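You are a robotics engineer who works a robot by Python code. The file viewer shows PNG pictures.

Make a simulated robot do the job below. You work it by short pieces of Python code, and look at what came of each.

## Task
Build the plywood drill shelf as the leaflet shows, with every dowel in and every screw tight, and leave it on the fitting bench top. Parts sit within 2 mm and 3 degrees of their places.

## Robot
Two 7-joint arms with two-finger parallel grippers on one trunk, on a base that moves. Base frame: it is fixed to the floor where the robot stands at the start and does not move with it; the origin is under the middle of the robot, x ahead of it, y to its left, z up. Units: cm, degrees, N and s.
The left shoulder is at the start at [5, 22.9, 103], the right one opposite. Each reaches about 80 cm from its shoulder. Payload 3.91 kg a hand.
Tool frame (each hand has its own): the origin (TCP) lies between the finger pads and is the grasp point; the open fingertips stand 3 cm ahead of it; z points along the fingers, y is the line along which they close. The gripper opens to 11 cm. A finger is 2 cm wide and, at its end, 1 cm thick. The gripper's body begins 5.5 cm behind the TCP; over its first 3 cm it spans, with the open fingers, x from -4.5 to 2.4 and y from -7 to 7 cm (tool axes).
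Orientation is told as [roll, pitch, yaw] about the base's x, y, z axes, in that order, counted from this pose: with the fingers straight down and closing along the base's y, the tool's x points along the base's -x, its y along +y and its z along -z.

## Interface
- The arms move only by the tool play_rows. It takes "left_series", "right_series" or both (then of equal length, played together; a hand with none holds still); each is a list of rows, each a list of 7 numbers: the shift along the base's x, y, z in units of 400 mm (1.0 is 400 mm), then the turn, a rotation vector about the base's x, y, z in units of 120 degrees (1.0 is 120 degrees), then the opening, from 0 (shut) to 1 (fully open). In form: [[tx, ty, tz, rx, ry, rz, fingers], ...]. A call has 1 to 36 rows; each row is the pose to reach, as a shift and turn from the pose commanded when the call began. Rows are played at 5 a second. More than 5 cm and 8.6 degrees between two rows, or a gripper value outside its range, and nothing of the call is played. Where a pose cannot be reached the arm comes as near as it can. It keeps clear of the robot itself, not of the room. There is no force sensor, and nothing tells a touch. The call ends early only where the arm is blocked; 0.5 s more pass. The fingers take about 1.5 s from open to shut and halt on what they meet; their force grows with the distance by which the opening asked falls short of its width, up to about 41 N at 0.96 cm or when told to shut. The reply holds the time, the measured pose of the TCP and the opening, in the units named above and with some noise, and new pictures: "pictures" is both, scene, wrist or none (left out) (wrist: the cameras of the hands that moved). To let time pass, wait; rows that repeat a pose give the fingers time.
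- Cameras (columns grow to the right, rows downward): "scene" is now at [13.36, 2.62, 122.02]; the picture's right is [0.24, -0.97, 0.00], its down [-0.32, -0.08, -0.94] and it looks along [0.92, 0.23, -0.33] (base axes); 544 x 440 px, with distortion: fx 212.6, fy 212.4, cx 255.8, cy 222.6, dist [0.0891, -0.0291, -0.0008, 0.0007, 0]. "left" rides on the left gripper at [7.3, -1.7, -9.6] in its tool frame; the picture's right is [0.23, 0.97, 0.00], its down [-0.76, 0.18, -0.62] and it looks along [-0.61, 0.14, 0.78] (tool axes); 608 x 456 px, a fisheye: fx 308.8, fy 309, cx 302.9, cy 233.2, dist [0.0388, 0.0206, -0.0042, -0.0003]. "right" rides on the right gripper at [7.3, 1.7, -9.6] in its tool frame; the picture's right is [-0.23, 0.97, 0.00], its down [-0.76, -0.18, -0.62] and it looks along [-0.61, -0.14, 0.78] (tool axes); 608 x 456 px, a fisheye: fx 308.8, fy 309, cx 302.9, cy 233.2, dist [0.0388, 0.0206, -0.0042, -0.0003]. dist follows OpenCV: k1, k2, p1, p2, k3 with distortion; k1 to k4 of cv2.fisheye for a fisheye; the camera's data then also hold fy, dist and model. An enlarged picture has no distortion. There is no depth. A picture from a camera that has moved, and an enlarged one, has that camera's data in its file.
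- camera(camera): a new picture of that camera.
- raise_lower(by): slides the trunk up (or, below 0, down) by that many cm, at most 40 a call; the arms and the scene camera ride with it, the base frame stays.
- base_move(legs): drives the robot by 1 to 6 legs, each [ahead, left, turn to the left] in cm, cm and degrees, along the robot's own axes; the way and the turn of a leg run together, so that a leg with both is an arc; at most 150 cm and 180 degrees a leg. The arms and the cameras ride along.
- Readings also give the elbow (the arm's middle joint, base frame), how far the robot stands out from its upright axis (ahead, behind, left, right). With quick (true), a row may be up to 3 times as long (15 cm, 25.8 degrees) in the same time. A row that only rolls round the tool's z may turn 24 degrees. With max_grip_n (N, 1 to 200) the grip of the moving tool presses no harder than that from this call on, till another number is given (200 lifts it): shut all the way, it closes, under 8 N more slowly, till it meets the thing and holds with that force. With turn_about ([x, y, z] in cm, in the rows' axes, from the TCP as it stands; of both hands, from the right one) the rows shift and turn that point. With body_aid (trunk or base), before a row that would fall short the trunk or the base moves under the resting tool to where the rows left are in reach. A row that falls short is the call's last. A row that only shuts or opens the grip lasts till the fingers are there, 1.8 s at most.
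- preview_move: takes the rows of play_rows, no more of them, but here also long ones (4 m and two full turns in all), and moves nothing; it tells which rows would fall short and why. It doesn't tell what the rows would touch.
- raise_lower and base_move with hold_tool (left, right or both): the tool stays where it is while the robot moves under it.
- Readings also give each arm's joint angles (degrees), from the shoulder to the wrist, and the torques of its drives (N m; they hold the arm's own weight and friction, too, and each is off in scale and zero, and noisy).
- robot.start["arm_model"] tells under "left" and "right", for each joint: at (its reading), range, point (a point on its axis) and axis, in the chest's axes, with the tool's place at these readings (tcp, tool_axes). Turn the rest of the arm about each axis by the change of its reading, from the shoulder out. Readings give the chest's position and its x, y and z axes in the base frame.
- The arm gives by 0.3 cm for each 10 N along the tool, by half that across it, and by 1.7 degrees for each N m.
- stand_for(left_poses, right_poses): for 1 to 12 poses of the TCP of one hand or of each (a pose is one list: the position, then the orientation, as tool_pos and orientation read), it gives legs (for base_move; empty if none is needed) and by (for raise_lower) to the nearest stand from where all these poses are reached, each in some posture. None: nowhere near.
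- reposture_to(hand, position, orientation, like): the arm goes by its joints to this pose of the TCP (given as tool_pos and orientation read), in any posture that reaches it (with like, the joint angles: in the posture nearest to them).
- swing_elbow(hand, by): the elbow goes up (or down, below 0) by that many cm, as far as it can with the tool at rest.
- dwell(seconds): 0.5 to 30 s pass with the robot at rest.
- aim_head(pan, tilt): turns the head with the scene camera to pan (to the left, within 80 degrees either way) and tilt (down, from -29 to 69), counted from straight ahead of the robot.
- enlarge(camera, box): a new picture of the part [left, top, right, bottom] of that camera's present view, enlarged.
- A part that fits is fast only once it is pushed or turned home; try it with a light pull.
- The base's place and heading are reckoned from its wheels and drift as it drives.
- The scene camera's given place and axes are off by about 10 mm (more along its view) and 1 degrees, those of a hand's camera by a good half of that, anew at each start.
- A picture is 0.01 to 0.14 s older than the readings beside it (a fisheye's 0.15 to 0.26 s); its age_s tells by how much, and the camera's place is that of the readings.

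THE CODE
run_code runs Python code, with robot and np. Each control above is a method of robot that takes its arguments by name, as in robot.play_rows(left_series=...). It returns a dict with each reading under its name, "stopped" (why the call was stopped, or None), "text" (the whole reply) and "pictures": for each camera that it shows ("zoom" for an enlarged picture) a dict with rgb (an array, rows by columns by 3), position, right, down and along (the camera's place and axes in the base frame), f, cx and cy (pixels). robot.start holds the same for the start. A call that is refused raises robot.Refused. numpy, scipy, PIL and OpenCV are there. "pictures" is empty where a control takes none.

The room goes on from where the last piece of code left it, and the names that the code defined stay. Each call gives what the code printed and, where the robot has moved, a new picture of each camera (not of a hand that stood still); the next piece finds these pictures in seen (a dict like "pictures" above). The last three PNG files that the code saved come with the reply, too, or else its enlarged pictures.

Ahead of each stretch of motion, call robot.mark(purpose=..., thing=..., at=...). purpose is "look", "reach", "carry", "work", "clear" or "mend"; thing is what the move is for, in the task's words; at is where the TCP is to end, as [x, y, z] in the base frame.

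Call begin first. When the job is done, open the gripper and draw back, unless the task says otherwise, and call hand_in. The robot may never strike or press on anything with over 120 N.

Request:
begin()

```text
The code runs in /workdir/runs/start0.
time: 0.0
left_tool_pos: [42.51, 36.81, 102.53]
left_orientation: [-0.1, 0.0, 0.0]
left_width: 11.0
left_joint angles: [-24.4, 126.0, 34.1, 95.2, 122.7, -91.3, 23.6]
left_joint torques: [10.21, 6.94, 4.62, -1.53, -0.03, -0.06, 0.06]
left_elbow: [14.31, 47.3, 119.74]
right_tool_pos: [35.1, -0.2, 106.82]
right_orientation: [0.0, 0.0, 0.0]
right_width: 11.04
right_joint angles: [111.2, 13.1, -71.2, 95.1, -65.8, 110.2, -90.2]
right_joint torques: [13.76, 2.95, 6.57, -1.37, 0.1, -0.06, 0.1]
right_elbow: [33.16, -27.83, 114.88]
trunk travel left (down, up): [-25.0, 25.3]
robot x, y, heading: [0.15, -0.03, -0.0]
stands out: [47.0, 29.5, 54.5, 34.2]
chest position: [-0.04, 0.13, 103.02]
chest axes: [[1.0, 0.0, 0.0], [0.0, 1.0, 0.0], [0.0, 0.0, 1.0]]
head pan, tilt: [14.1, 19.3]
at 0 s; pictures: scene, right, left
```

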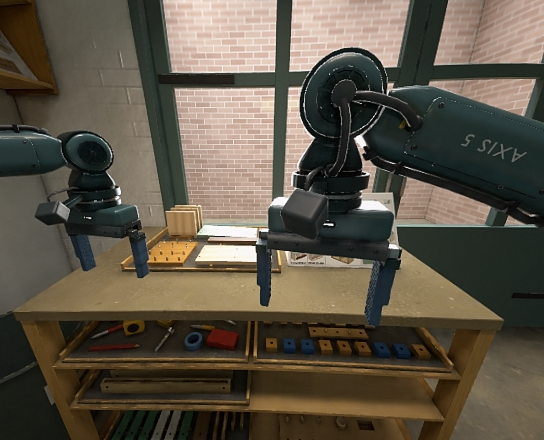

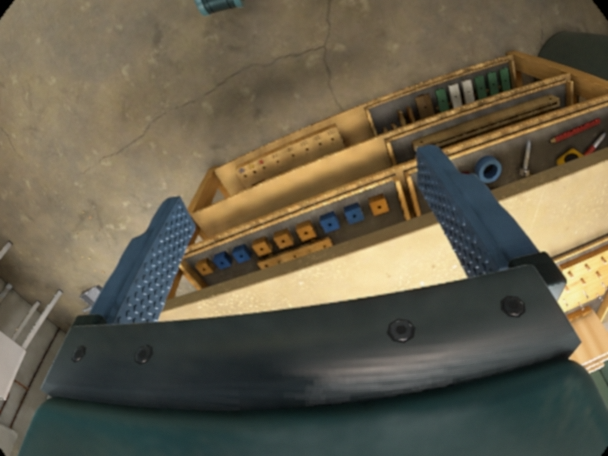

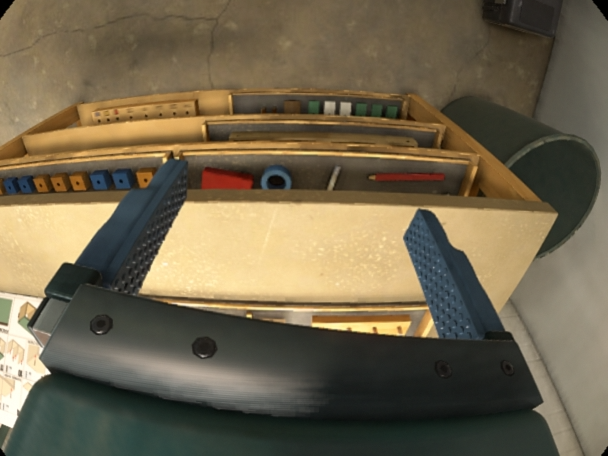

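```python
import json
for k,v in robot.start.items():
    if k not in('pictures','text'): print(k,v)
for c,p in robot.start['pictures'].items():
    print(c,{k:v for k,v in p.items() if k!='rgb'})
r=robot.enlarge(camera='scene',box=[110,190,290,290])
r=robot.enlarge(camera='scene',box=[270,180,410,290])
r=robot.enlarge(camera='scene',box=[40,300,480,440])
```

```text
stopped None
time 0.0
left_tool_pos [42.51, 36.81, 102.53]
left_orientation [-0.1, 0.0, 0.0]
left_width 11.0
left_joint angles [-24.4, 126.0, 34.1, 95.2, 122.7, -91.3, 23.6]
left_joint torques [10.21, 6.94, 4.62, -1.53, -0.03, -0.06, 0.06]
left_elbow [14.31, 47.3, 119.74]
right_tool_pos [35.1, -0.2, 106.82]
right_orientation [0.0, 0.0, 0.0]
right_width 11.04
right_joint angles [111.2, 13.1, -71.2, 95.1, -65.8, 110.2, -90.2]
right_joint torques [13.76, 2.95, 6.57, -1.37, 0.1, -0.06, 0.1]
right_elbow [33.16, -27.83, 114.88]
trunk travel left (down, up) [-25.0, 25.3]
robot x, y, heading [0.15, -0.03, -0.0]
stands out [47.0, 29.5, 54.5, 34.2]
chest position [-0.04, 0.13, 103.02]
chest axes [[1.0, 0.0, 0.0], [0.0, 1.0, 0.0], [0.0, 0.0, 1.0]]
head pan, tilt [14.1, 19.3]
arm_model {'left': {'at': [-24.41, 126.01, 34.09, 95.16, 122.66, -91.28, 23.61], 'range': [[-66.0, 170.0], [-23.0, 147.0], [-147.0, 147.0], [2.0, 144.0], [-164.0, 164.0], [-115.0, 115.0], [-172.0, 172.0]], 'point': [[5.0, 16.46, 0.0], [5.0, 22.9, 0.0], [7.26, 30.42, 4.98], [14.41, 47.32, 16.74], [23.86, 45.02, 18.03], [42.54, 36.84, 18.49], [42.54, 36.84, 12.99]], 'axis': [[0.0, -1.0, 0.0], [0.9106, 0.0, -0.4132], [-0.243, -0.8089, -0.5354], [0.2336, 0.4869, -0.8416], [-0.9158, 0.401, -0.0223], [-0.4011, -0.9161, -0.0001], [0.0, -0.0001, 1.0]], 'slides': [False, False, False, False, False, False, False], 'tcp': [42.54, 36.84, -0.51], 'tool_axes':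 [[-1.0, 0.0007, 0.0], [0.0007, 1.0, 0.0001], [0.0, 0.0001, -1.0]]}, 'right': {'at': [111.21, 13.12, -71.23, 95.06, -65.83, 110.16, -90.17], 'range': [[-66.0, 170.0], [-23.0, 147.0], [-147.0, 147.0], [2.0, 144.0], [-164.0, 164.0], [-115.0, 115.0], [-172.0, 172.0]], 'point': [[5.0, -16.46, 0.0], [5.0, -22.9, 0.0], [13.44, -25.01, 3.28], [33.31, -28.09, 11.68], [35.17, -19.37, 15.76], [35.24, -0.23, 22.8], [35.24, -0.22, 17.3]], 'axis': [[0.0, -1.0, 0.0], [0.3618, 0.0, -0.9323], [0.9079, -0.227, 0.3523], [-0.4106, -0.3134, 0.8562], [0.0035, 0.9385, 0.3452], [-1.0, 0.0038, -0.0001], [0.0001, 0.0006, -1.0]], 'slides': [False, False, False, False, False, False, False], 'tcp': [35.24, -0.22, 3.8], 'tool_axes': [[-1.0, 0.0007, -0.0001], [0.0007, 1.0, 0.0006], [0.0001, 0.0006, -1.0]]}}
scene {'position': array([ 13.36,   2.62, 122.02]), 'right': array([ 0.2434, -0.9699,  0.    ]), 'down': array([-0.3205, -0.0804, -0.9438]), 'along': array([ 0.9154,  0.2297, -0.3305]), 'f': 212.6, 'cx': 255.8, 'cy': 222.6, 'fy': 212.4, 'dist': array([ 0.0891, -0.0291, -0.0008,  0.0007,  0.    ]), 'model': 'radial', 'age_s': 0.038}
right {'position': array([ 27.87,   1.6 , 116.44]), 'right': array([2.276e-01, 9.738e-01, 6.000e-04]), 'down': array([ 0.7614, -0.1784,  0.6232]), 'along': array([ 0.6069, -0.1413, -0.782 ]), 'f': 308.8, 'cx': 302.9, 'cy': 233.2, 'fy': 309.0, 'dist': array([ 0.0388,  0.0206, -0.0042, -0.0003]), 'model': 'fisheye', 'age_s': 0.191}
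left {'position': array([ 35.35,  35.09, 112.03]), 'right': array([-0.2269,  0.9739, -0.0011]), 'down': array([0.761 , 0.1779, 0.6238]), 'along': array([ 0.6078,  0.1407, -0.7815]), 'f': 308.8, 'cx': 302.9, 'cy': 233.2, 'fy': 309.0, 'dist': array([ 0.0388,  0.0206, -0.0042, -0.0003]), 'model': 'fisheye', 'age_s': 0.216}
at 0 s; pictures: 002_zoom.png, 003_zoom.png, 004_zoom.png
```

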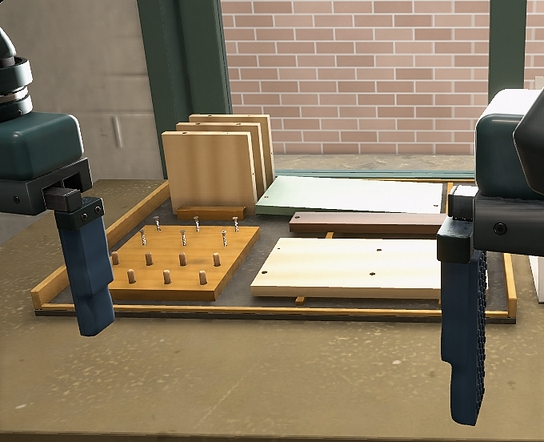

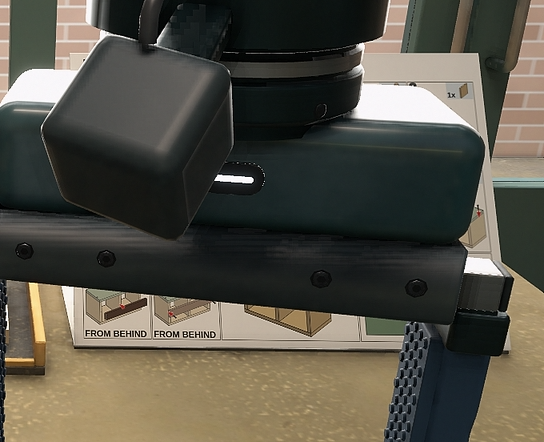

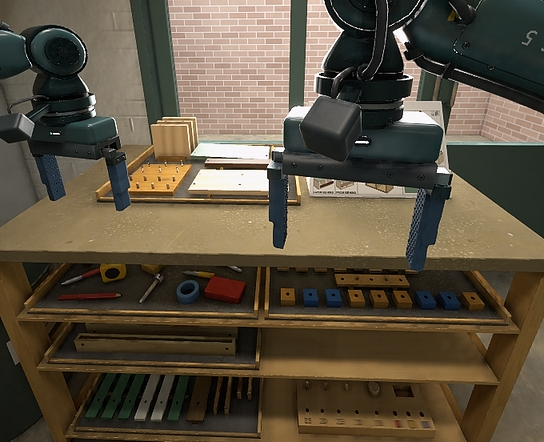

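```python
import cv2
from PIL import Image, ImageDraw
from scipy.spatial.transform import Rotation as Rot
def ray(p,u,v):
    K=np.array([[p['f'],0,p['cx']],[0,p.get('fy',p['f']),p['cy']],[0,0,1.]])
    pt=np.array([[[u,v]]],float)
    m=p.get('model')
    if m=='fisheye':
        xy=cv2.fisheye.undistortPoints(pt,K,np.array(p['dist'],float))[0,0]
    elif m is not None and 'dist' in p and np.any(p['dist']):
        xy=cv2.undistortPointsIter(pt,K,np.array(p['dist'],float),None,None,(3,100,1e-9))[0,0]
    else:
        xy=np.array([(u-K[0,2])/K[0,0],(v-K[1,2])/K[1,1]])
    d=xy[0]*np.array(p['right'])+xy[1]*np.array(p['down'])+np.array(p['along'])
    return np.array(p['position'],float), d/np.linalg.norm(d)
def proj(p,X):
    X=np.atleast_2d(np.array(X,float))-np.array(p['position'])
    c=np.stack([X@p['right'],X@p['down'],X@p['along']],1)
    K=np.array([[p['f'],0,p['cx']],[0,p.get('fy',p['f']),p['cy']],[0,0,1.]])
    m=p.get('model')
    if m=='fisheye':
        r=np.hypot(c[:,0],c[:,1]); th=np.arctan2(r,c[:,2]); k=p['dist']
        td=th*(1+k[0]*th**2+k[1]*th**4+k[2]*th**6+k[3]*th**8)
        s=td/np.maximum(r,1e-9)
        return np.stack([K[0,0]*c[:,0]*s+K[0,2],K[1,1]*c[:,1]*s+K[1,2]],1)
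    d=np.array(p['dist'],float) if 'dist' in p and p['dist'] is not None and len(p['dist']) else np.zeros(5)
    return cv2.projectPoints(c,np.zeros(3),np.zeros(3),K,d)[0][:,0]
def onz(p,u,v,z):
    o,d=ray(p,u,v); return o+d*(z-o[2])/d[2]
def tri(obs):
    A=np.zeros((3,3));b=np.zeros(3)
    rs=[ray(*o) for o in obs]
    for o,d in rs:
        M=np.eye(3)-np.outer(d,d);A+=M;b+=M@o
    X=np.linalg.solve(A,b)
    return X,[round(float(np.linalg.norm(np.cross(X-o,d))),2) for o,d in rs]
np.set_printoptions(precision=2,suppress=True,linewidth=160)
S0=robot.start['pictures']
print(r['pictures']['zoom'].keys(), {k:v for k,v in r['pictures']['zoom'].items() if k!='rgb'})
# bench front left corner
print(tri([(S0['scene'],14,312),(S0['left'],557,212)]))
print(tri([(S0['scene'],193,339),(S0['left'],276,177),(S0['right'],487,169)]))
for z in (75,80,85):
    print(z,[onz(S0['scene'],u,v,z) for u,v in [(14,312),(503,319),(122,270),(281,272),(287,267),(372,268)]])
```

```text
dict_keys(['position', 'right', 'down', 'along', 'f', 'cx', 'cy', 'age_s', 'rgb']) {'position': array([ 13.36,   2.62, 122.02]), 'right': array([ 0.24, -0.97,  0.  ]), 'down': array([-0.32, -0.08, -0.94]), 'along': array([ 0.92,  0.23, -0.33]), 'f': 279.1, 'cx': 267.5, 'cy': 139.5, 'age_s': 0.038}
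(array([49.35, 86.43, 74.05]), [0.18, 0.18])
(array([63.62, 36.5 , 59.75]), [0.81, 0.2, 0.72])
75 [array([48.6 , 85.03, 75.  ]), array([ 80.36, -52.55,  75.  ]), array([74.63, 73.32, 75.  ]), array([87.89, 10.92, 75.  ]), array([92.29,  9.  , 75.  ]), array([100.58, -24.43,  75.  ])]
80 [array([44.85, 76.27, 80.  ]), array([ 73.23, -46.68,  80.  ]), array([68.12, 65.8 , 80.  ]), array([79.97, 10.03, 80.  ]), array([83.9 ,  8.32, 80.  ]), array([ 91.31, -21.55,  80.  ])]
85 [array([41.11, 67.5 , 85.  ]), array([ 66.11, -40.82,  85.  ]), array([61.6 , 58.28, 85.  ]), array([72.04,  9.15, 85.  ]), array([75.5 ,  7.64, 85.  ]), array([ 82.03, -18.68,  85.  ])]
at 0 s; pictures: none, as the robot has not moved
```

```python
STATE={}
def upd(r):
    for k,v in r.items():
        if k not in('pictures','text'): STATE[k]=v
    return r
upd(robot.start)
robot.mark(purpose='look',thing='leaflet',at=[35,-27,107])
n=8
ss=[(0.5-0.5*np.cos(np.pi*(i+1)/n)) for i in range(n)]
ss=[0.5*s+0.5*(i+1)/n for i,s in enumerate(ss)]
r=upd(robot.play_rows(right_series=[[0,-27/40*s,0,0,0,0,1] for s in ss]))
print(r['text'])
r=robot.enlarge(camera='scene',box=[280,185,385,275])
```

```text
time: 2.1
left_tool_pos: [42.52, 36.82, 102.51]
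left_orientation: [-0.1, 0.0, 0.0]
left_width: 11.0
left_joint angles: [-24.5, 125.9, 34.1, 95.3, 122.6, -91.2, 23.6]
left_joint torques: [10.39, 7.11, 4.31, -1.43, -0.02, 0.04, 0.04]
left_elbow: [14.29, 47.35, 119.76]
right_tool_pos: [35.3, -27.42, 106.7]
right_orientation: [0.1, 0.0, 0.0]
right_width: 11.04
right_joint angles: [128.8, 60.7, -92.4, 110.3, -59.8, 111.9, -124.8]
right_joint torques: [10.51, -2.32, 6.2, -1.65, 0.06, 0.05, 0.13]
right_elbow: [18.15, -48.99, 113.5]
right joints allow a turn about the tool's z of: [310.0, -50.0]
trunk travel left (down, up): [-25.0, 25.3]
robot x, y, heading: [0.15, -0.03, -0.0]
stands out: [47.1, 29.5, 54.6, 55.3]
chest position: [0.09, 0.05, 103.1]
chest axes: [[1.0, 0.0, -0.0001], [0.0, 1.0, -0.0001], [0.0001, 0.0001, 1.0]]
head pan, tilt: [14.1, 19.3]
at 2 s; pictures: scene, right, 006_zoom.png
```

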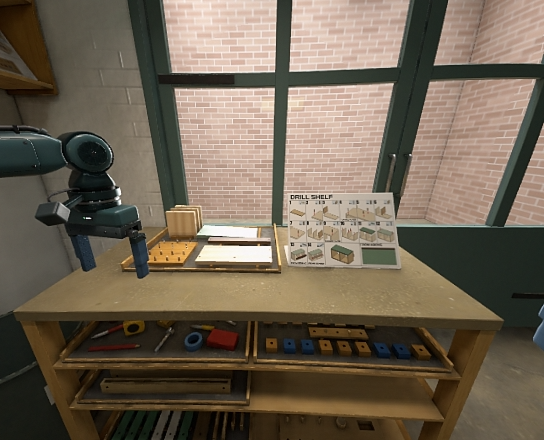

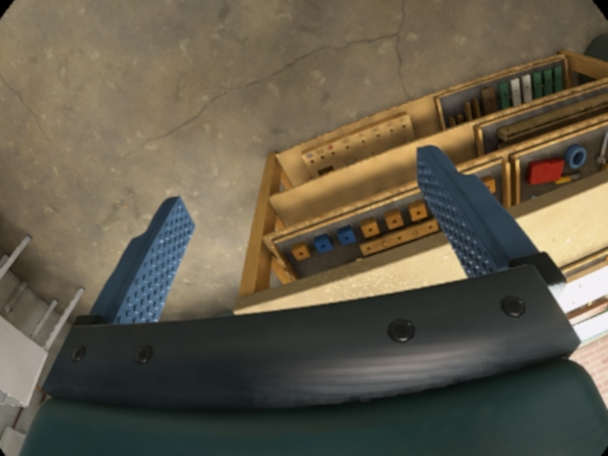

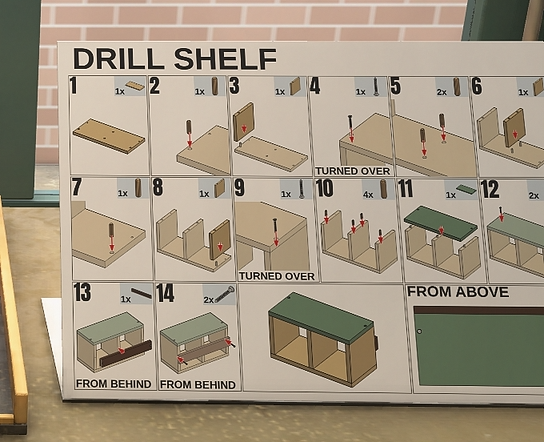

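```python
SA=seen['scene']
r=robot.enlarge(camera='scene',box=[320,190,410,272])
r=robot.enlarge(camera='scene',box=[115,200,205,275])
r=robot.enlarge(camera='scene',box=[195,200,285,275])
```

```text
at 2 s; pictures: 008_zoom.png, 009_zoom.png, 010_zoom.png
```

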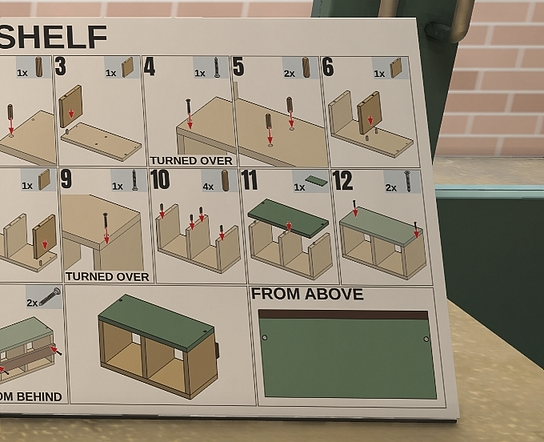

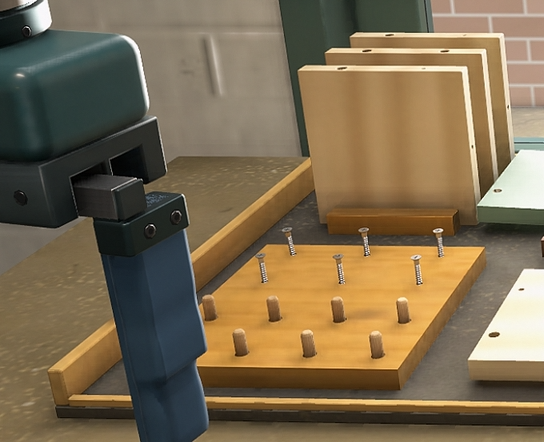

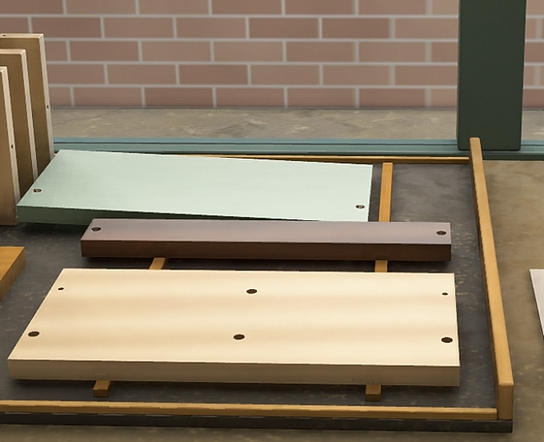

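```python
r=robot.enlarge(camera='scene',box=[55,305,165,385])
r=robot.enlarge(camera='scene',box=[150,305,260,385])
r=robot.enlarge(camera='scene',box=[250,300,460,440])
```

```text
at 2 s; pictures: 011_zoom.png, 012_zoom.png, 013_zoom.png
```

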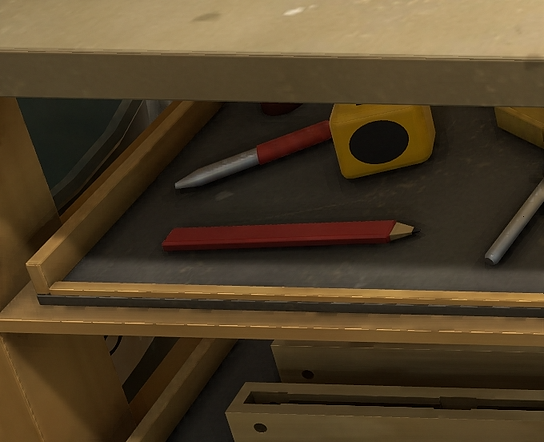

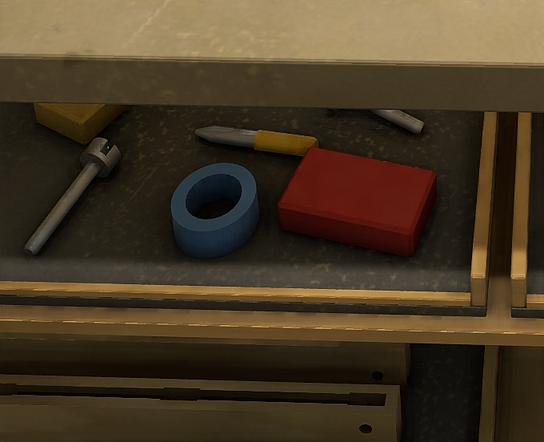

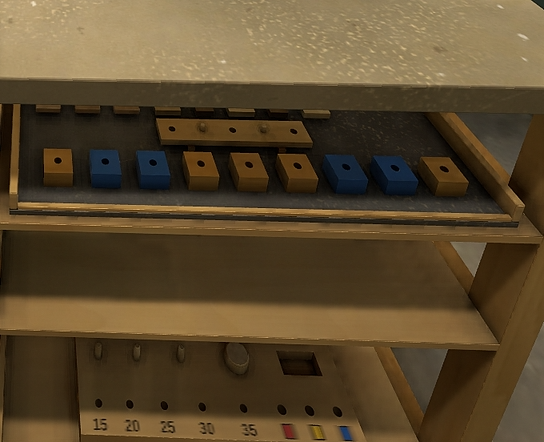

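```python
RA=seen['right']
print(tri([(SA,503,319),(RA,234,311)]))
print(tri([(SA,14,312),(S0['left'],557,212)]))
Z1=robot.enlarge(camera='scene',box=[115,200,205,275])['pictures']['zoom']
Z2=robot.enlarge(camera='scene',box=[195,200,285,275])['pictures']['zoom']
A=onz(SA,14,312,74.5);B=onz(SA,503,319,74.5)
vv=(A-B)/np.linalg.norm(A-B); nn=np.array([vv[1],-vv[0],0]); print(A,B,np.degrees(np.arctan2(nn[1],nn[0])))
def bf(X): return np.array([(X-A)@nn,X@vv,X[2]])
print('edge dist',A@nn)
for nm,p,u,v,z in [('tray FL',Z1,55,418,74.5),('tray FR',Z2,512,432,74.5),('tray BR',Z2,470,165,76),('bench BL',Z1,178,157,74.5),
  ('block FR',Z1,400,369,77),('block BR',Z1,487,247,77),('upr1 L',Z1,320,224,75.3),('upr1 R',Z1,481,225,75.3),
  ('base FL',Z2,8,360,77.5),('base FR',Z2,459,366,77.5),('base BL',Z2,62,269,77.5),('base BR',Z2,455,273,77.5),
  ('rail FL',Z2,80,240,77.5),('rail FR',Z2,451,245,77.5),('top FL',Z2,17,206,77.5),('top FR',Z2,369,221,77.5),('top BL',Z2,59,150,77.5),('top BR',Z2,373,165,77.5)]:
    print(nm,bf(onz(p,u,v,z)))
```

```text
(array([ 81.41, -54.16,  73.34]), [0.87, 0.87])
(array([49.29, 86.24, 74.2 ]), [0.2, 0.2])
[49.03 86.02 74.5 ] [ 81.18 -53.21  74.5 ] 13.002743874427667
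edge dist 67.12289486551624
tray FL [21.5  54.52 74.5 ]
tray FR [20.84 -9.13 74.5 ]
tray BR [68.32 -9.1  76.  ]
bench BL [73.2 72.2 74.5]
block FR [24.32 31.08 77.  ]
block BR [45.03 30.59 77.  ]
upr1 L [53.57 48.72 75.3 ]
upr1 R [53.63 33.66 75.3 ]
base FL [24.68 26.29 77.5 ]
base FR [24.45 -5.63 77.5 ]
base BL [39.6  26.13 77.5 ]
base BR [39.46 -6.09 77.5 ]
rail FL [45.4 26.  77.5]
rail FR [44.97 -6.02 77.5 ]
top FL [52.88 33.58 77.5 ]
top FR [50.01  1.08 77.5 ]
top BL [67.92 33.44 77.5 ]
top BR [64.17  0.9  77.5 ]
at 2 s; pictures: 014_zoom.png, 015_zoom.png
```

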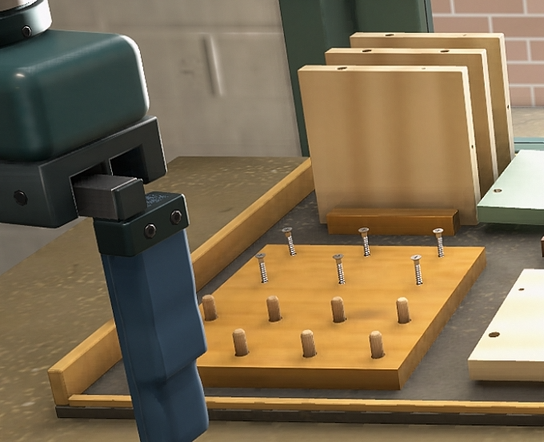

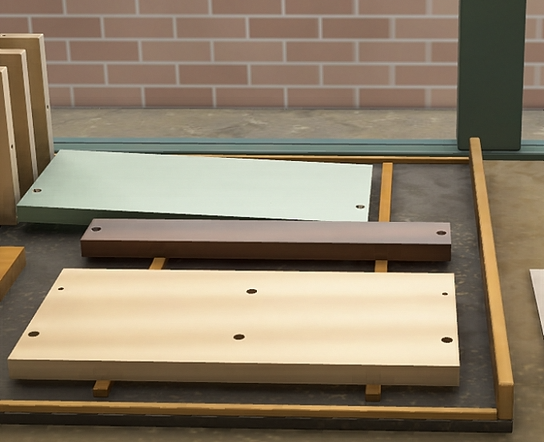

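```python
robot.mark(purpose='look',thing='floor before the fitting bench',at=[42.5,36.8,102.5])
r=upd(robot.aim_head(pan=13,tilt=60))
SB=r['pictures']['scene']
print({k:v for k,v in SB.items() if k!='rgb'})
```

```text
{'position': array([ 10.17,   1.66, 115.37]), 'right': array([ 0.22, -0.97,  0.  ]), 'down': array([-0.84, -0.19, -0.5 ]), 'along': array([ 0.49,  0.11, -0.87]), 'f': 212.6, 'cx': 255.8, 'cy': 222.6, 'fy': 212.4, 'dist': array([ 0.09, -0.03, -0.  ,  0.  ,  0.  ]), 'model': 'radial', 'age_s': 0.022}
at 4 s; pictures: scene
```

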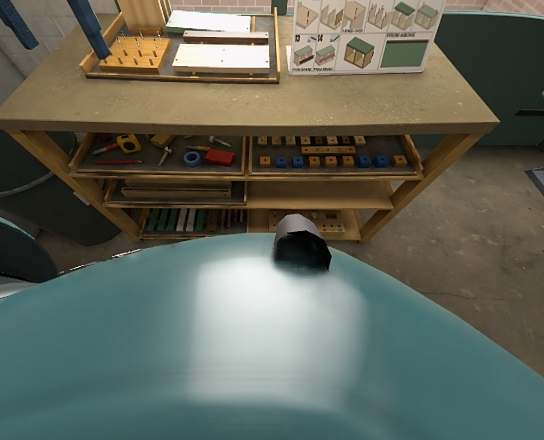

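```python
for z in (0,8,15,25): print(z,onz(S0['right'],205,14,z),onz(S0['right'],243,5,z))
# bench feet
print(bf(onz(SB,365,242,0)),bf(onz(SB,138,241,0)))
for z in (73,74,75):
    print(z,[onz(SB,u,v,z) for u,v in [(499,122),(86,81),(279,83)]])
    print(z,[onz(SA,u,v,z) for u,v in [(503,319),(122,270),(281,272)]])
def W(n,v,z): return (A@nn+n)*nn+v*vv+np.array([0,0,z])
for n,z,pitch in [(54,88,-45),(66,88,-45),(66,88,-70),(66,88,-90),(55,78,-45),(42,79,0),(30,79,0)]:
    P=W(n,41,z)
    s=robot.stand_for(left_poses=[list(P)+[0,pitch,13]])
    print(n,z,pitch,{k:v for k,v in s.items() if k not in('pictures','text')})
```

```text
0 [ 15.88 -30.39   0.  ] [ 17.12 -16.71   0.  ]
8 [ 16.7 -28.2   8. ] [ 17.86 -15.45   8.  ]
15 [ 17.42 -26.27  15.  ] [ 18.5  -14.35  15.  ]
25 [ 18.45 -23.52  25.  ] [ 19.43 -12.78  25.  ]
[ -3.37 -64.42  -0.  ] [-2.52 68.05  0.  ]
73 [array([ 82.43, -53.84,  73.  ]), array([75.49, 76.17, 73.  ]), array([91.23, 11.88, 73.  ])]
73 [array([ 83.31, -54.97,  73.  ]), array([77.32, 76.42, 73.  ]), array([91.17, 11.29, 73.  ])]
74 [array([ 80.73, -52.53,  74.  ]), array([73.95, 74.42, 74.  ]), array([89.32, 11.64, 74.  ])]
74 [array([ 81.89, -53.8 ,  74.  ]), array([76.02, 74.92, 74.  ]), array([89.58, 11.11, 74.  ])]
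75 [array([ 79.02, -51.22,  75.  ]), array([72.41, 72.66, 75.  ]), array([87.4, 11.4, 75. ])]
75 [array([ 80.47, -52.63,  75.  ]), array([74.71, 73.41, 75.  ]), array([88.  , 10.94, 75.  ])]
54 88 -45 {'stopped': None, 'legs': [[22.5, 45.0, 0.0], [0.0, 0.0, -60.0]], 'by': 0.0}
66 88 -45 {'stopped': None, 'legs': None, 'by': None}
66 88 -70 {'stopped': None, 'legs': None, 'by': None}
66 88 -90 {'stopped': None, 'legs': None, 'by': None}
55 78 -45 {'stopped': None, 'legs': [[22.5, 45.0, 0.0], [0.0, 0.0, -60.0]], 'by': -10.0}
42 79 0 {'stopped': None, 'legs': [[22.5, 45.0, 0.0], [0.0, 0.0, -60.0]], 'by': 0.0}
30 79 0 {'stopped': None, 'legs': [[22.5, 37.5, 0.0], [0.0, 0.0, -30.0]], 'by': 0.0}
at 4 s; pictures: scene
```

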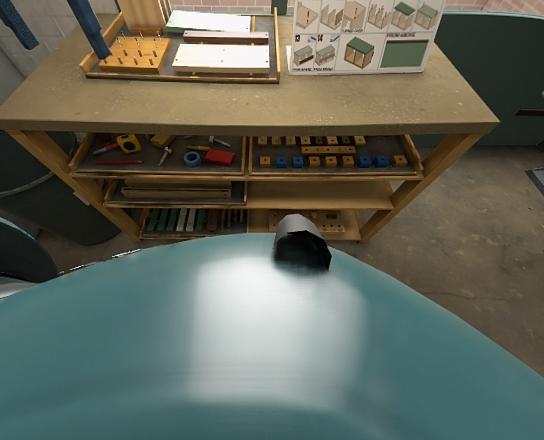

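```python
def overlay(p,polys,fn,scale=1,cols=None):
    im=Image.fromarray(p['rgb']).convert('RGB')
    if scale!=1: im=im.resize((int(im.width*scale),int(im.height*scale)),Image.LANCZOS)
    d=ImageDraw.Draw(im)
    cs=cols or ['red','lime','cyan','yellow','magenta','orange','white']
    for i,P in enumerate(polys):
        uv=(proj(p,P)+0.5)*scale-0.5
        c=cs[i%len(cs)]
        if len(uv)==1:
            u,v=uv[0]; d.line([u-5,v,u-2,v],fill=c);d.line([u+2,v,u+5,v],fill=c);d.line([u,v-5,u,v-2],fill=c);d.line([u,v+2,u,v+5],fill=c)
        else: d.line([tuple(x) for x in uv],fill=c)
    im.save(fn)
t=np.radians(np.linspace(-100,100,60))
rings=[np.stack([R*np.cos(t),R*np.sin(t),0*t+10],1) for R in (20,25,30,35)]
overlay(S0['right'],rings,'o1.png')
overlay(RA,rings,'o2.png')
overlay(S0['left'],rings,'o3.png')
```

```text
at 4 s; pictures: o1.png, o2.png, o3.png
```

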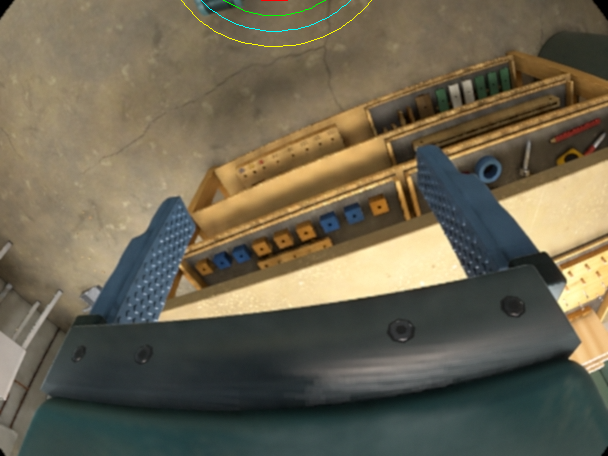

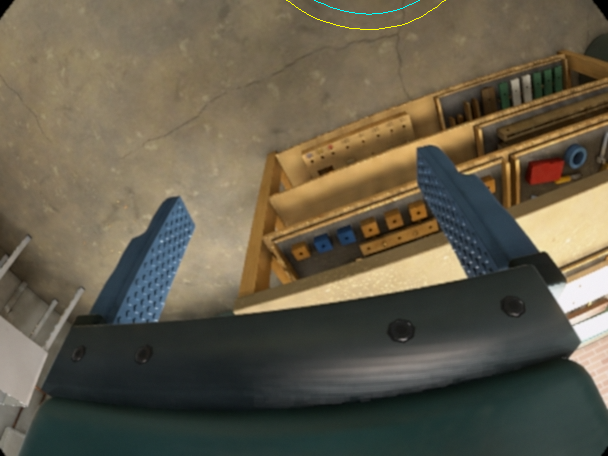

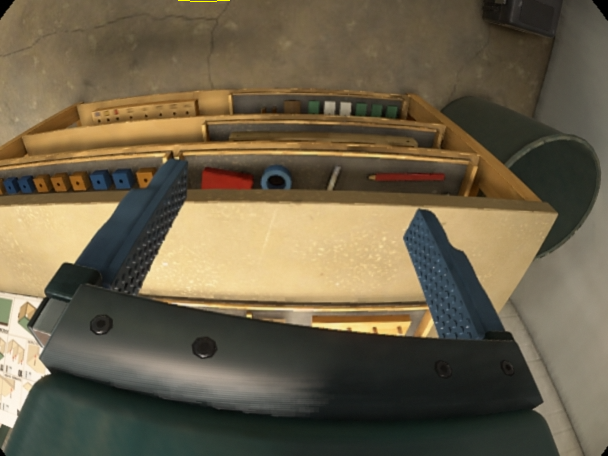

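```python
def sf(**k):
    s=robot.stand_for(**k)
    L=s['legs']
    if not L: return L,s['by']
    x=y=h=0
    for a,l,t in L:
        x+=a*np.cos(np.radians(h))-l*np.sin(np.radians(h)); y+=a*np.sin(np.radians(h))+l*np.cos(np.radians(h)); h+=t
    return L,s['by'],'edge dist %.1f v %.1f'%(A@nn-np.array([x,y,0])@nn,np.array([x,y,0])@vv)
for n in (25,30,35,40,45):
    print(n,sf(left_poses=[list(W(n,23,80))+[0,0,13]],right_poses=[list(W(n,-23,80))+[0,0,13]]))
for n in (54,58,62,66):
  for v in (41,0):
    print(n,v,sf(left_poses=[list(W(n,v,88))+[0,-60,13]]))
im=Image.fromarray(S0['right']['rgb']).crop((170,0,290,40)).resize((960,320),Image.BICUBIC);im.save('o1.png')
```

```text
25 ([[30.0, 7.5, 0.0], [0.0, 0.0, 15.0]], 0.0, 'edge dist 36.2 v 0.6')
30 (None, None)
35 (None, None)
40 (None, None)
45 (None, None)
54 41 ([[22.5, 45.0, 0.0], [0.0, 0.0, -60.0]], 0.0, 'edge dist 35.1 v 38.8')
54 0 ([[30.0, 7.5, 0.0], [0.0, 0.0, -60.0]], 0.0, 'edge dist 36.2 v 0.6')
58 41 ([[22.5, 45.0, 0.0], [0.0, 0.0, -60.0]], 0.0, 'edge dist 35.1 v 38.8')
58 0 ([[30.0, 7.5, 0.0], [0.0, 0.0, -60.0]], 0.0, 'edge dist 36.2 v 0.6')
62 41 ([[22.5, 45.0, 0.0], [0.0, 0.0, -60.0]], 0.0, 'edge dist 35.1 v 38.8')
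62 0 (None, None)
66 41 (None, None)
66 0 (None, None)
at 4 s; pictures: scene, o1.png
```

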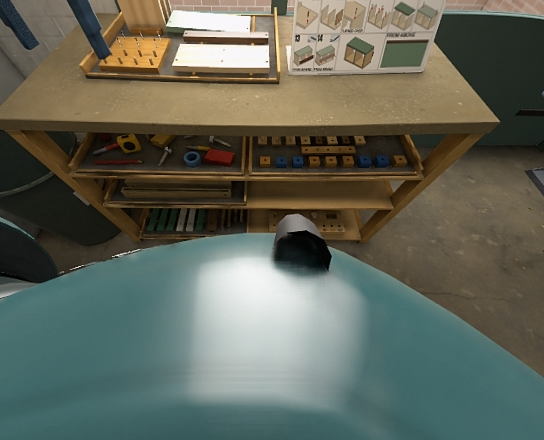

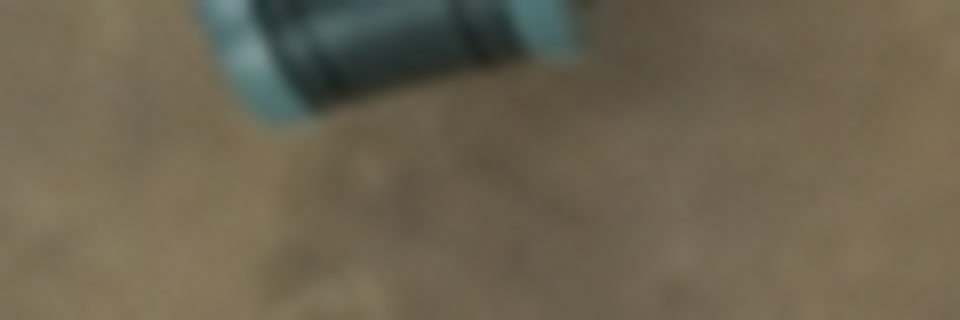

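```python
robot.mark(purpose='reach',thing='plywood drill shelf parts',at=[70.8,69.4,102.5])
r=upd(robot.base_move(legs=[[40.0,19.75,13.0]]))
print(r['text'])
r=upd(robot.aim_head(pan=0,tilt=38))
SC=r['pictures']['scene']
```

```text
time: 10.4
left_tool_pos: [65.04, 62.66, 102.51]
left_orientation: [0.1, -0.1, 10.4]
left_width: 11.0
left_joint angles: [-24.5, 126.0, 34.1, 95.3, 122.6, -91.2, 23.6]
left_joint torques: [9.69, 6.98, 4.48, -1.5, 0.05, 0.03, 0.05]
left_elbow: [35.42, 67.63, 119.77]
right_tool_pos: [69.72, -1.75, 106.77]
right_orientation: [0.0, 0.0, 10.4]
right_width: 11.04
right_joint angles: [128.8, 60.6, -92.4, 110.3, -59.8, 111.9, -124.6]
right_joint torques: [10.37, -1.78, 6.05, -1.79, 0.1, -0.04, 0.11]
right_elbow: [56.73, -26.26, 113.59]
trunk travel left (down, up): [-25.1, 25.2]
robot x, y, heading: [30.19, 19.21, 10.3]
stands out: [47.0, 29.5, 54.5, 55.2]
chest position: [29.82, 18.64, 102.97]
chest axes: [[0.9834, 0.1813, 0.0], [-0.1813, 0.9834, 0.0], [0.0, 0.0, 1.0]]
head pan, tilt: [12.9, 60.0]
stopped in leg 1: the robot was blocked (the scanner: something stands in the base's way); the commanded pose is now the measured one
at 12 s; pictures: scene, right, left
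```

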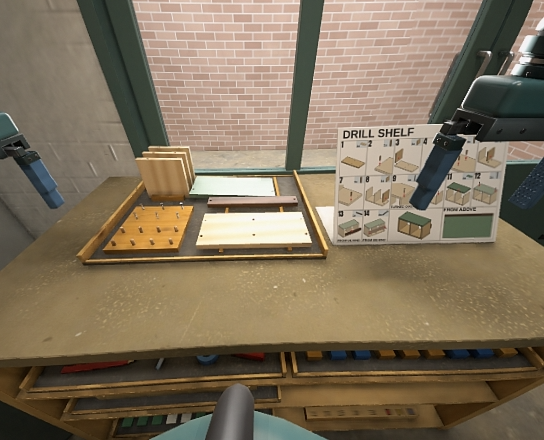

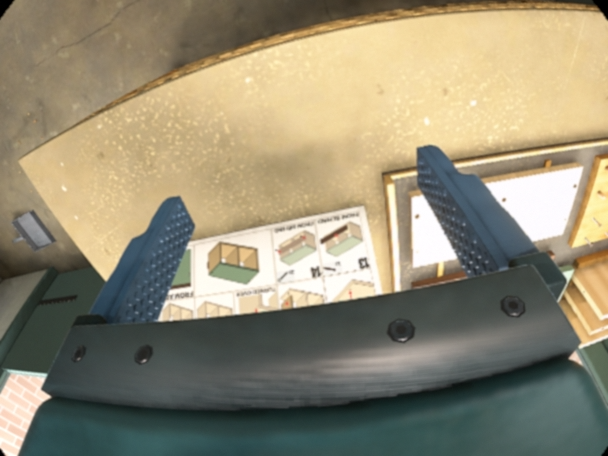

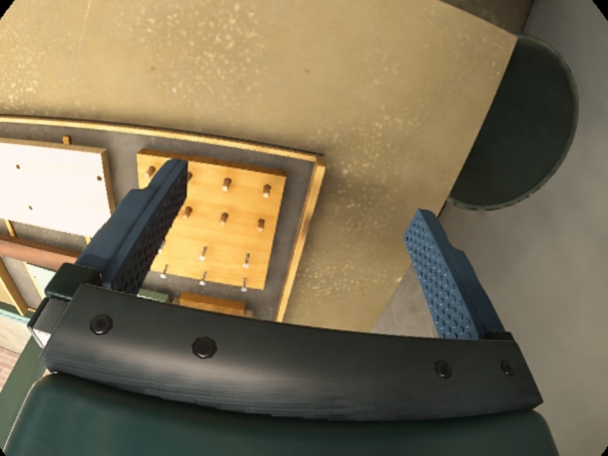

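```python
LC=seen['left'];RC=seen['right']
def zoom(cam,box):
    return robot.enlarge(camera=cam,box=[int(round(b)) for b in box])['pictures']['zoom']
C1=zoom('scene',[125,135,215,208])
C2=zoom('scene',[185,155,305,252])
C3=zoom('scene',[100,190,195,267])
```

```text
at 12 s; pictures: 043_zoom.png, 044_zoom.png, 045_zoom.png
```

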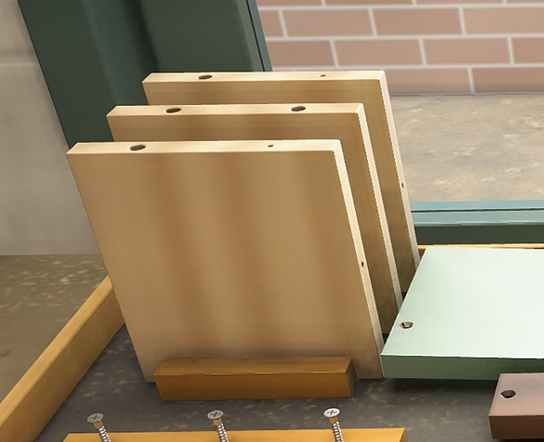

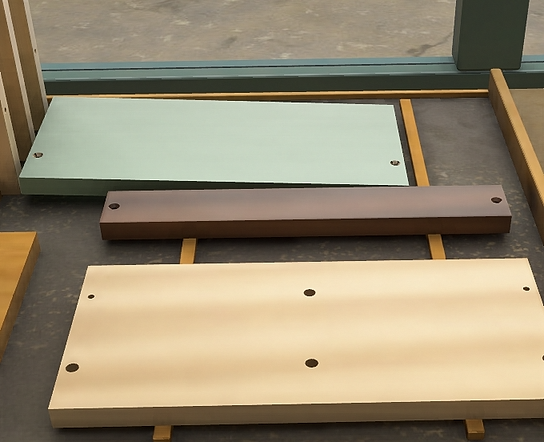

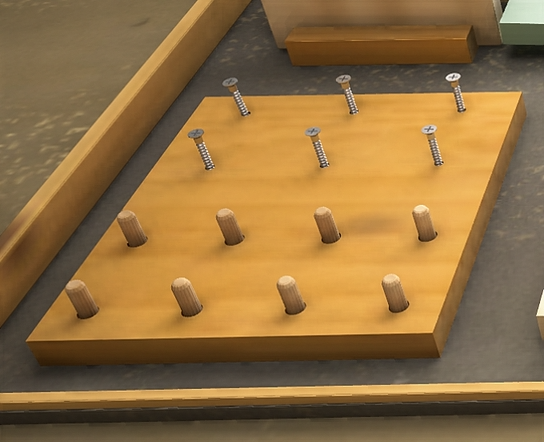

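```python
C4=zoom('scene',[335,135,425,208])
C5=zoom('scene',[330,175,420,248])
C6=zoom('scene',[392,172,502,248])
```

```text
at 12 s; pictures: 046_zoom.png, 047_zoom.png, 048_zoom.png
```

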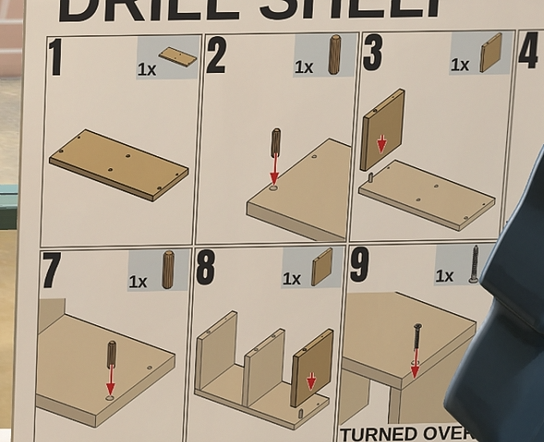

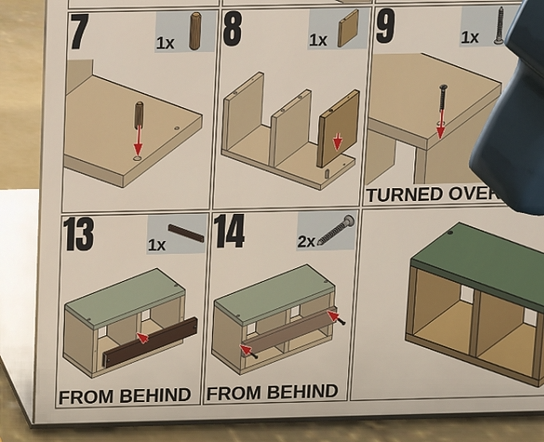

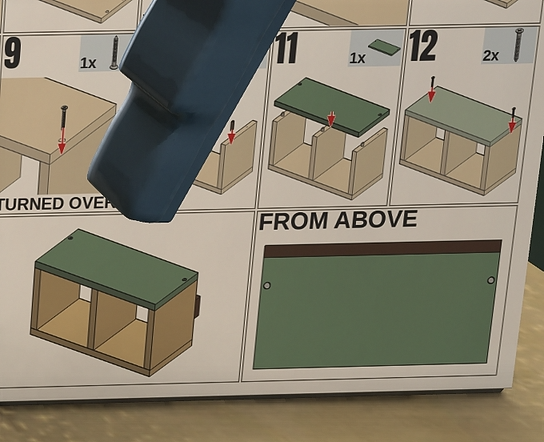

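```python
L1=zoom('left',[150,215,270,305])
L2=zoom('left',[0,120,150,330])
L3=zoom('right',[470,140,608,330])
```

```text
at 12 s; pictures: 049_zoom.png, 050_zoom.png, 051_zoom.png
```

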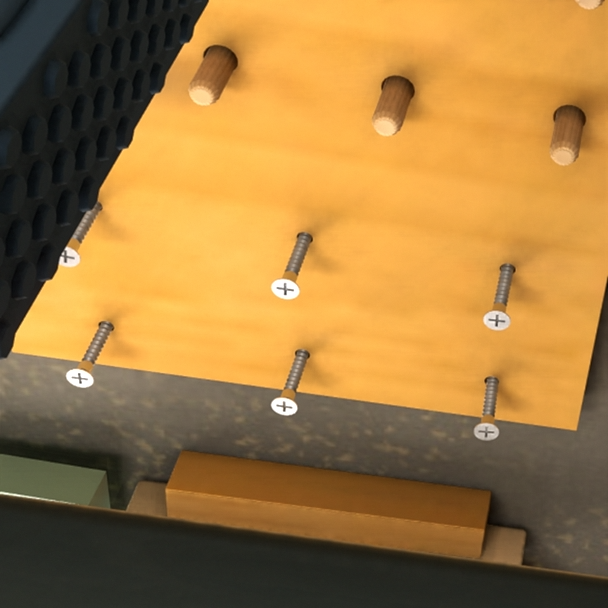

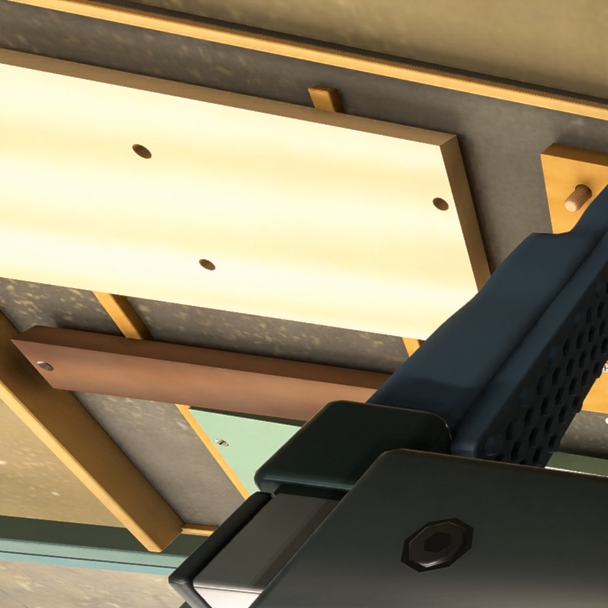

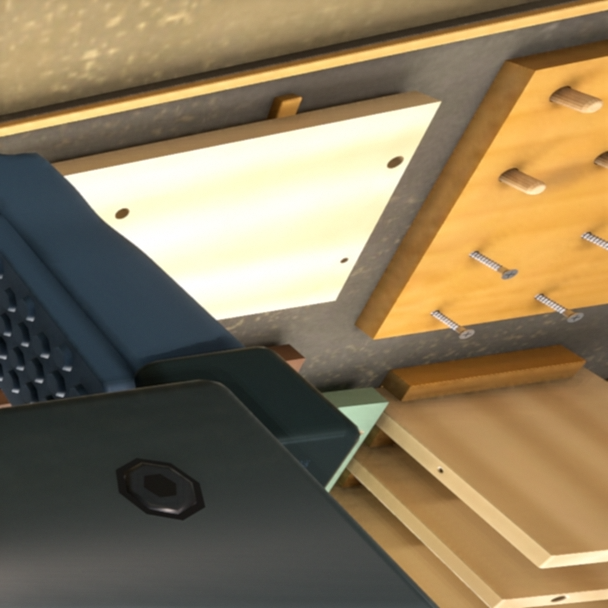

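```python
print({k:v for k,v in L1.items() if k!='rgb'})
print({k:v for k,v in SC.items() if k!='rgb'})
def T(name,obs):
    X,e=tri(obs); print(name,X,bf(X),e); return X
T('base hole L',[(C2,72,367),(L2,440,204),(L3,395,162)])
T('base hole mid front',[(C2,311,363),(L2,141,151),(L3,122,213)])
T('base hole mid back',[(C2,309,292),(L2,207,264)])
T('base screw hole L',[(C2,91,296),(L3,344,260)])
T('base FL',[(C2,48,408),(L2,440,146),(L3,441,102)])
T('base BL',[(C2,88,266),(L3,336,300)])
T('rail hole R',[(C2,496,200),(L2,45,365)])
T('top hole R',[(C2,394,162),(L2,222,442)])
T('top FL',[(C2,19,178),(C1,381,355),(L3,389,402)])
T('screw front R',[(C3,430,129),(L1,67,257),(L3,509,273)])
T('screw back R',[(C3,453,77),(L1,80,378),(L3,467,333)])
T('screw back M',[(C3,344,79),(L1,284,406),(L3,574,317)])
T('screw back M foot',[(C3,354,113),(L1,302,354),(L3,539,297)])
T('screw back L',[(C3,231,82),(L1,486,432)])
T('upr1 top FR',[(C1,333,150),(L3,541,567)])
T('upr1 pilot',[(C1,362,263),(L3,441,470)])
T('upr2 top FR',[(C1,358,115),(L3,497,607)])
```

```text
{'position': array([ 58.23,  59.59, 112.01]), 'right': array([-0.4 ,  0.92,  0.  ]), 'down': array([0.72, 0.31, 0.62]), 'along': array([ 0.57,  0.25, -0.78]), 'f': 1395.7, 'cx': 756.8, 'cy': 170.4, 'age_s': 0.22}
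{'position': array([ 42.44,  20.98, 118.73]), 'right': array([ 0.18, -0.98,  0.  ]), 'down': array([-0.6 , -0.11, -0.79]), 'along': array([ 0.78,  0.14, -0.61]), 'f': 212.6, 'cx': 255.8, 'cy': 222.6, 'fy': 212.4, 'dist': array([ 0.09, -0.03, -0.  ,  0.  ,  0.  ]), 'model': 'radial', 'age_s': 0.043}
base hole L [82.28 42.65 81.23] [22.64 23.04 81.23] [0.7, 0.57, 0.29]
base hole mid front [85.13 28.77 81.18] [22.3   8.88 81.18] [0.78, 0.61, 0.44]
base hole mid back [91.07 30.63 81.98] [28.5   9.36 81.98] [0.54, 0.54]
base screw hole L [90.31 45.43 79.66] [31.09 23.95 79.66] [0.14, 0.14]
base FL [78.74 42.7  81.21] [19.2  23.89 81.21] [0.64, 0.52, 0.25]
base BL [93.76 47.01 79.57] [34.81 24.71 79.57] [0.21, 0.21]
rail hole R [104.07  19.46  82.2 ] [38.66 -4.45 82.2 ] [0.56, 0.56]
top hole R [109.26  27.49  81.65] [45.52  2.2  81.65] [0.59, 0.59]
top FL [103.86  56.63  79.81] [46.82 31.81 79.81] [0.25, 0.21, 0.46]
screw front R [89.43 52.69 82.73] [31.87 31.22 82.73] [0.79, 0.62, 0.28]
screw back R [94.28 53.68 82.77] [36.81 31.09 82.77] [0.89, 0.65, 0.35]
screw back M [93.16 59.52 82.72] [37.04 37.03 82.72] [0.91, 0.64, 0.34]
screw back M foot [93.15 59.53 80.55] [37.04 37.04 80.55] [0.97, 0.64, 0.37]
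screw back L [90.96 65.18 83.29] [36.17 43.04 83.29] [0.73, 0.73]
upr1 top FR [107.5   58.89  91.2 ] [50.87 33.2  91.2 ] [0.68, 0.68]
upr1 pilot [106.35  58.    84.52] [49.55 32.58 84.52] [0.33, 0.33]
upr2 top FR [112.79  59.85  91.24] [56.24 32.94 91.24] [0.71, 0.71]
at 12 s; pictures: none, as the robot has not moved
```

```python
FL1=zoom('left',[110,140,220,250])
FL2=zoom('left',[380,190,490,300])
FR1=zoom('right',[110,180,220,290])
FR2=zoom('right',[390,130,500,240])
FS1=zoom('scene',[0,135,90,215])
FS2=zoom('scene',[395,120,505,215])
def tile(ims,fn,cols=2):
    ims=[Image.fromarray(i['rgb']) if isinstance(i,dict) else i for i in ims]
    w=max(i.width for i in ims);h=max(i.height for i in ims)
    rows=(len(ims)+cols-1)//cols
    o=Image.new('RGB',(w*cols,h*rows))
    for k,i in enumerate(ims): o.paste(i,((k%cols)*w,(k//cols)*h))
    o.save(fn)
def gam(p,g=0.6): return Image.fromarray((255*(p['rgb']/255.)**g).astype(np.uint8))
tile([gam(FL1),gam(FL2)],'o1.png');tile([gam(FR1),gam(FR2)],'o2.png');tile([gam(FS1),gam(FS2)],'o3.png')
```

```text
at 12 s; pictures: o1.png, o2.png, o3.png
```

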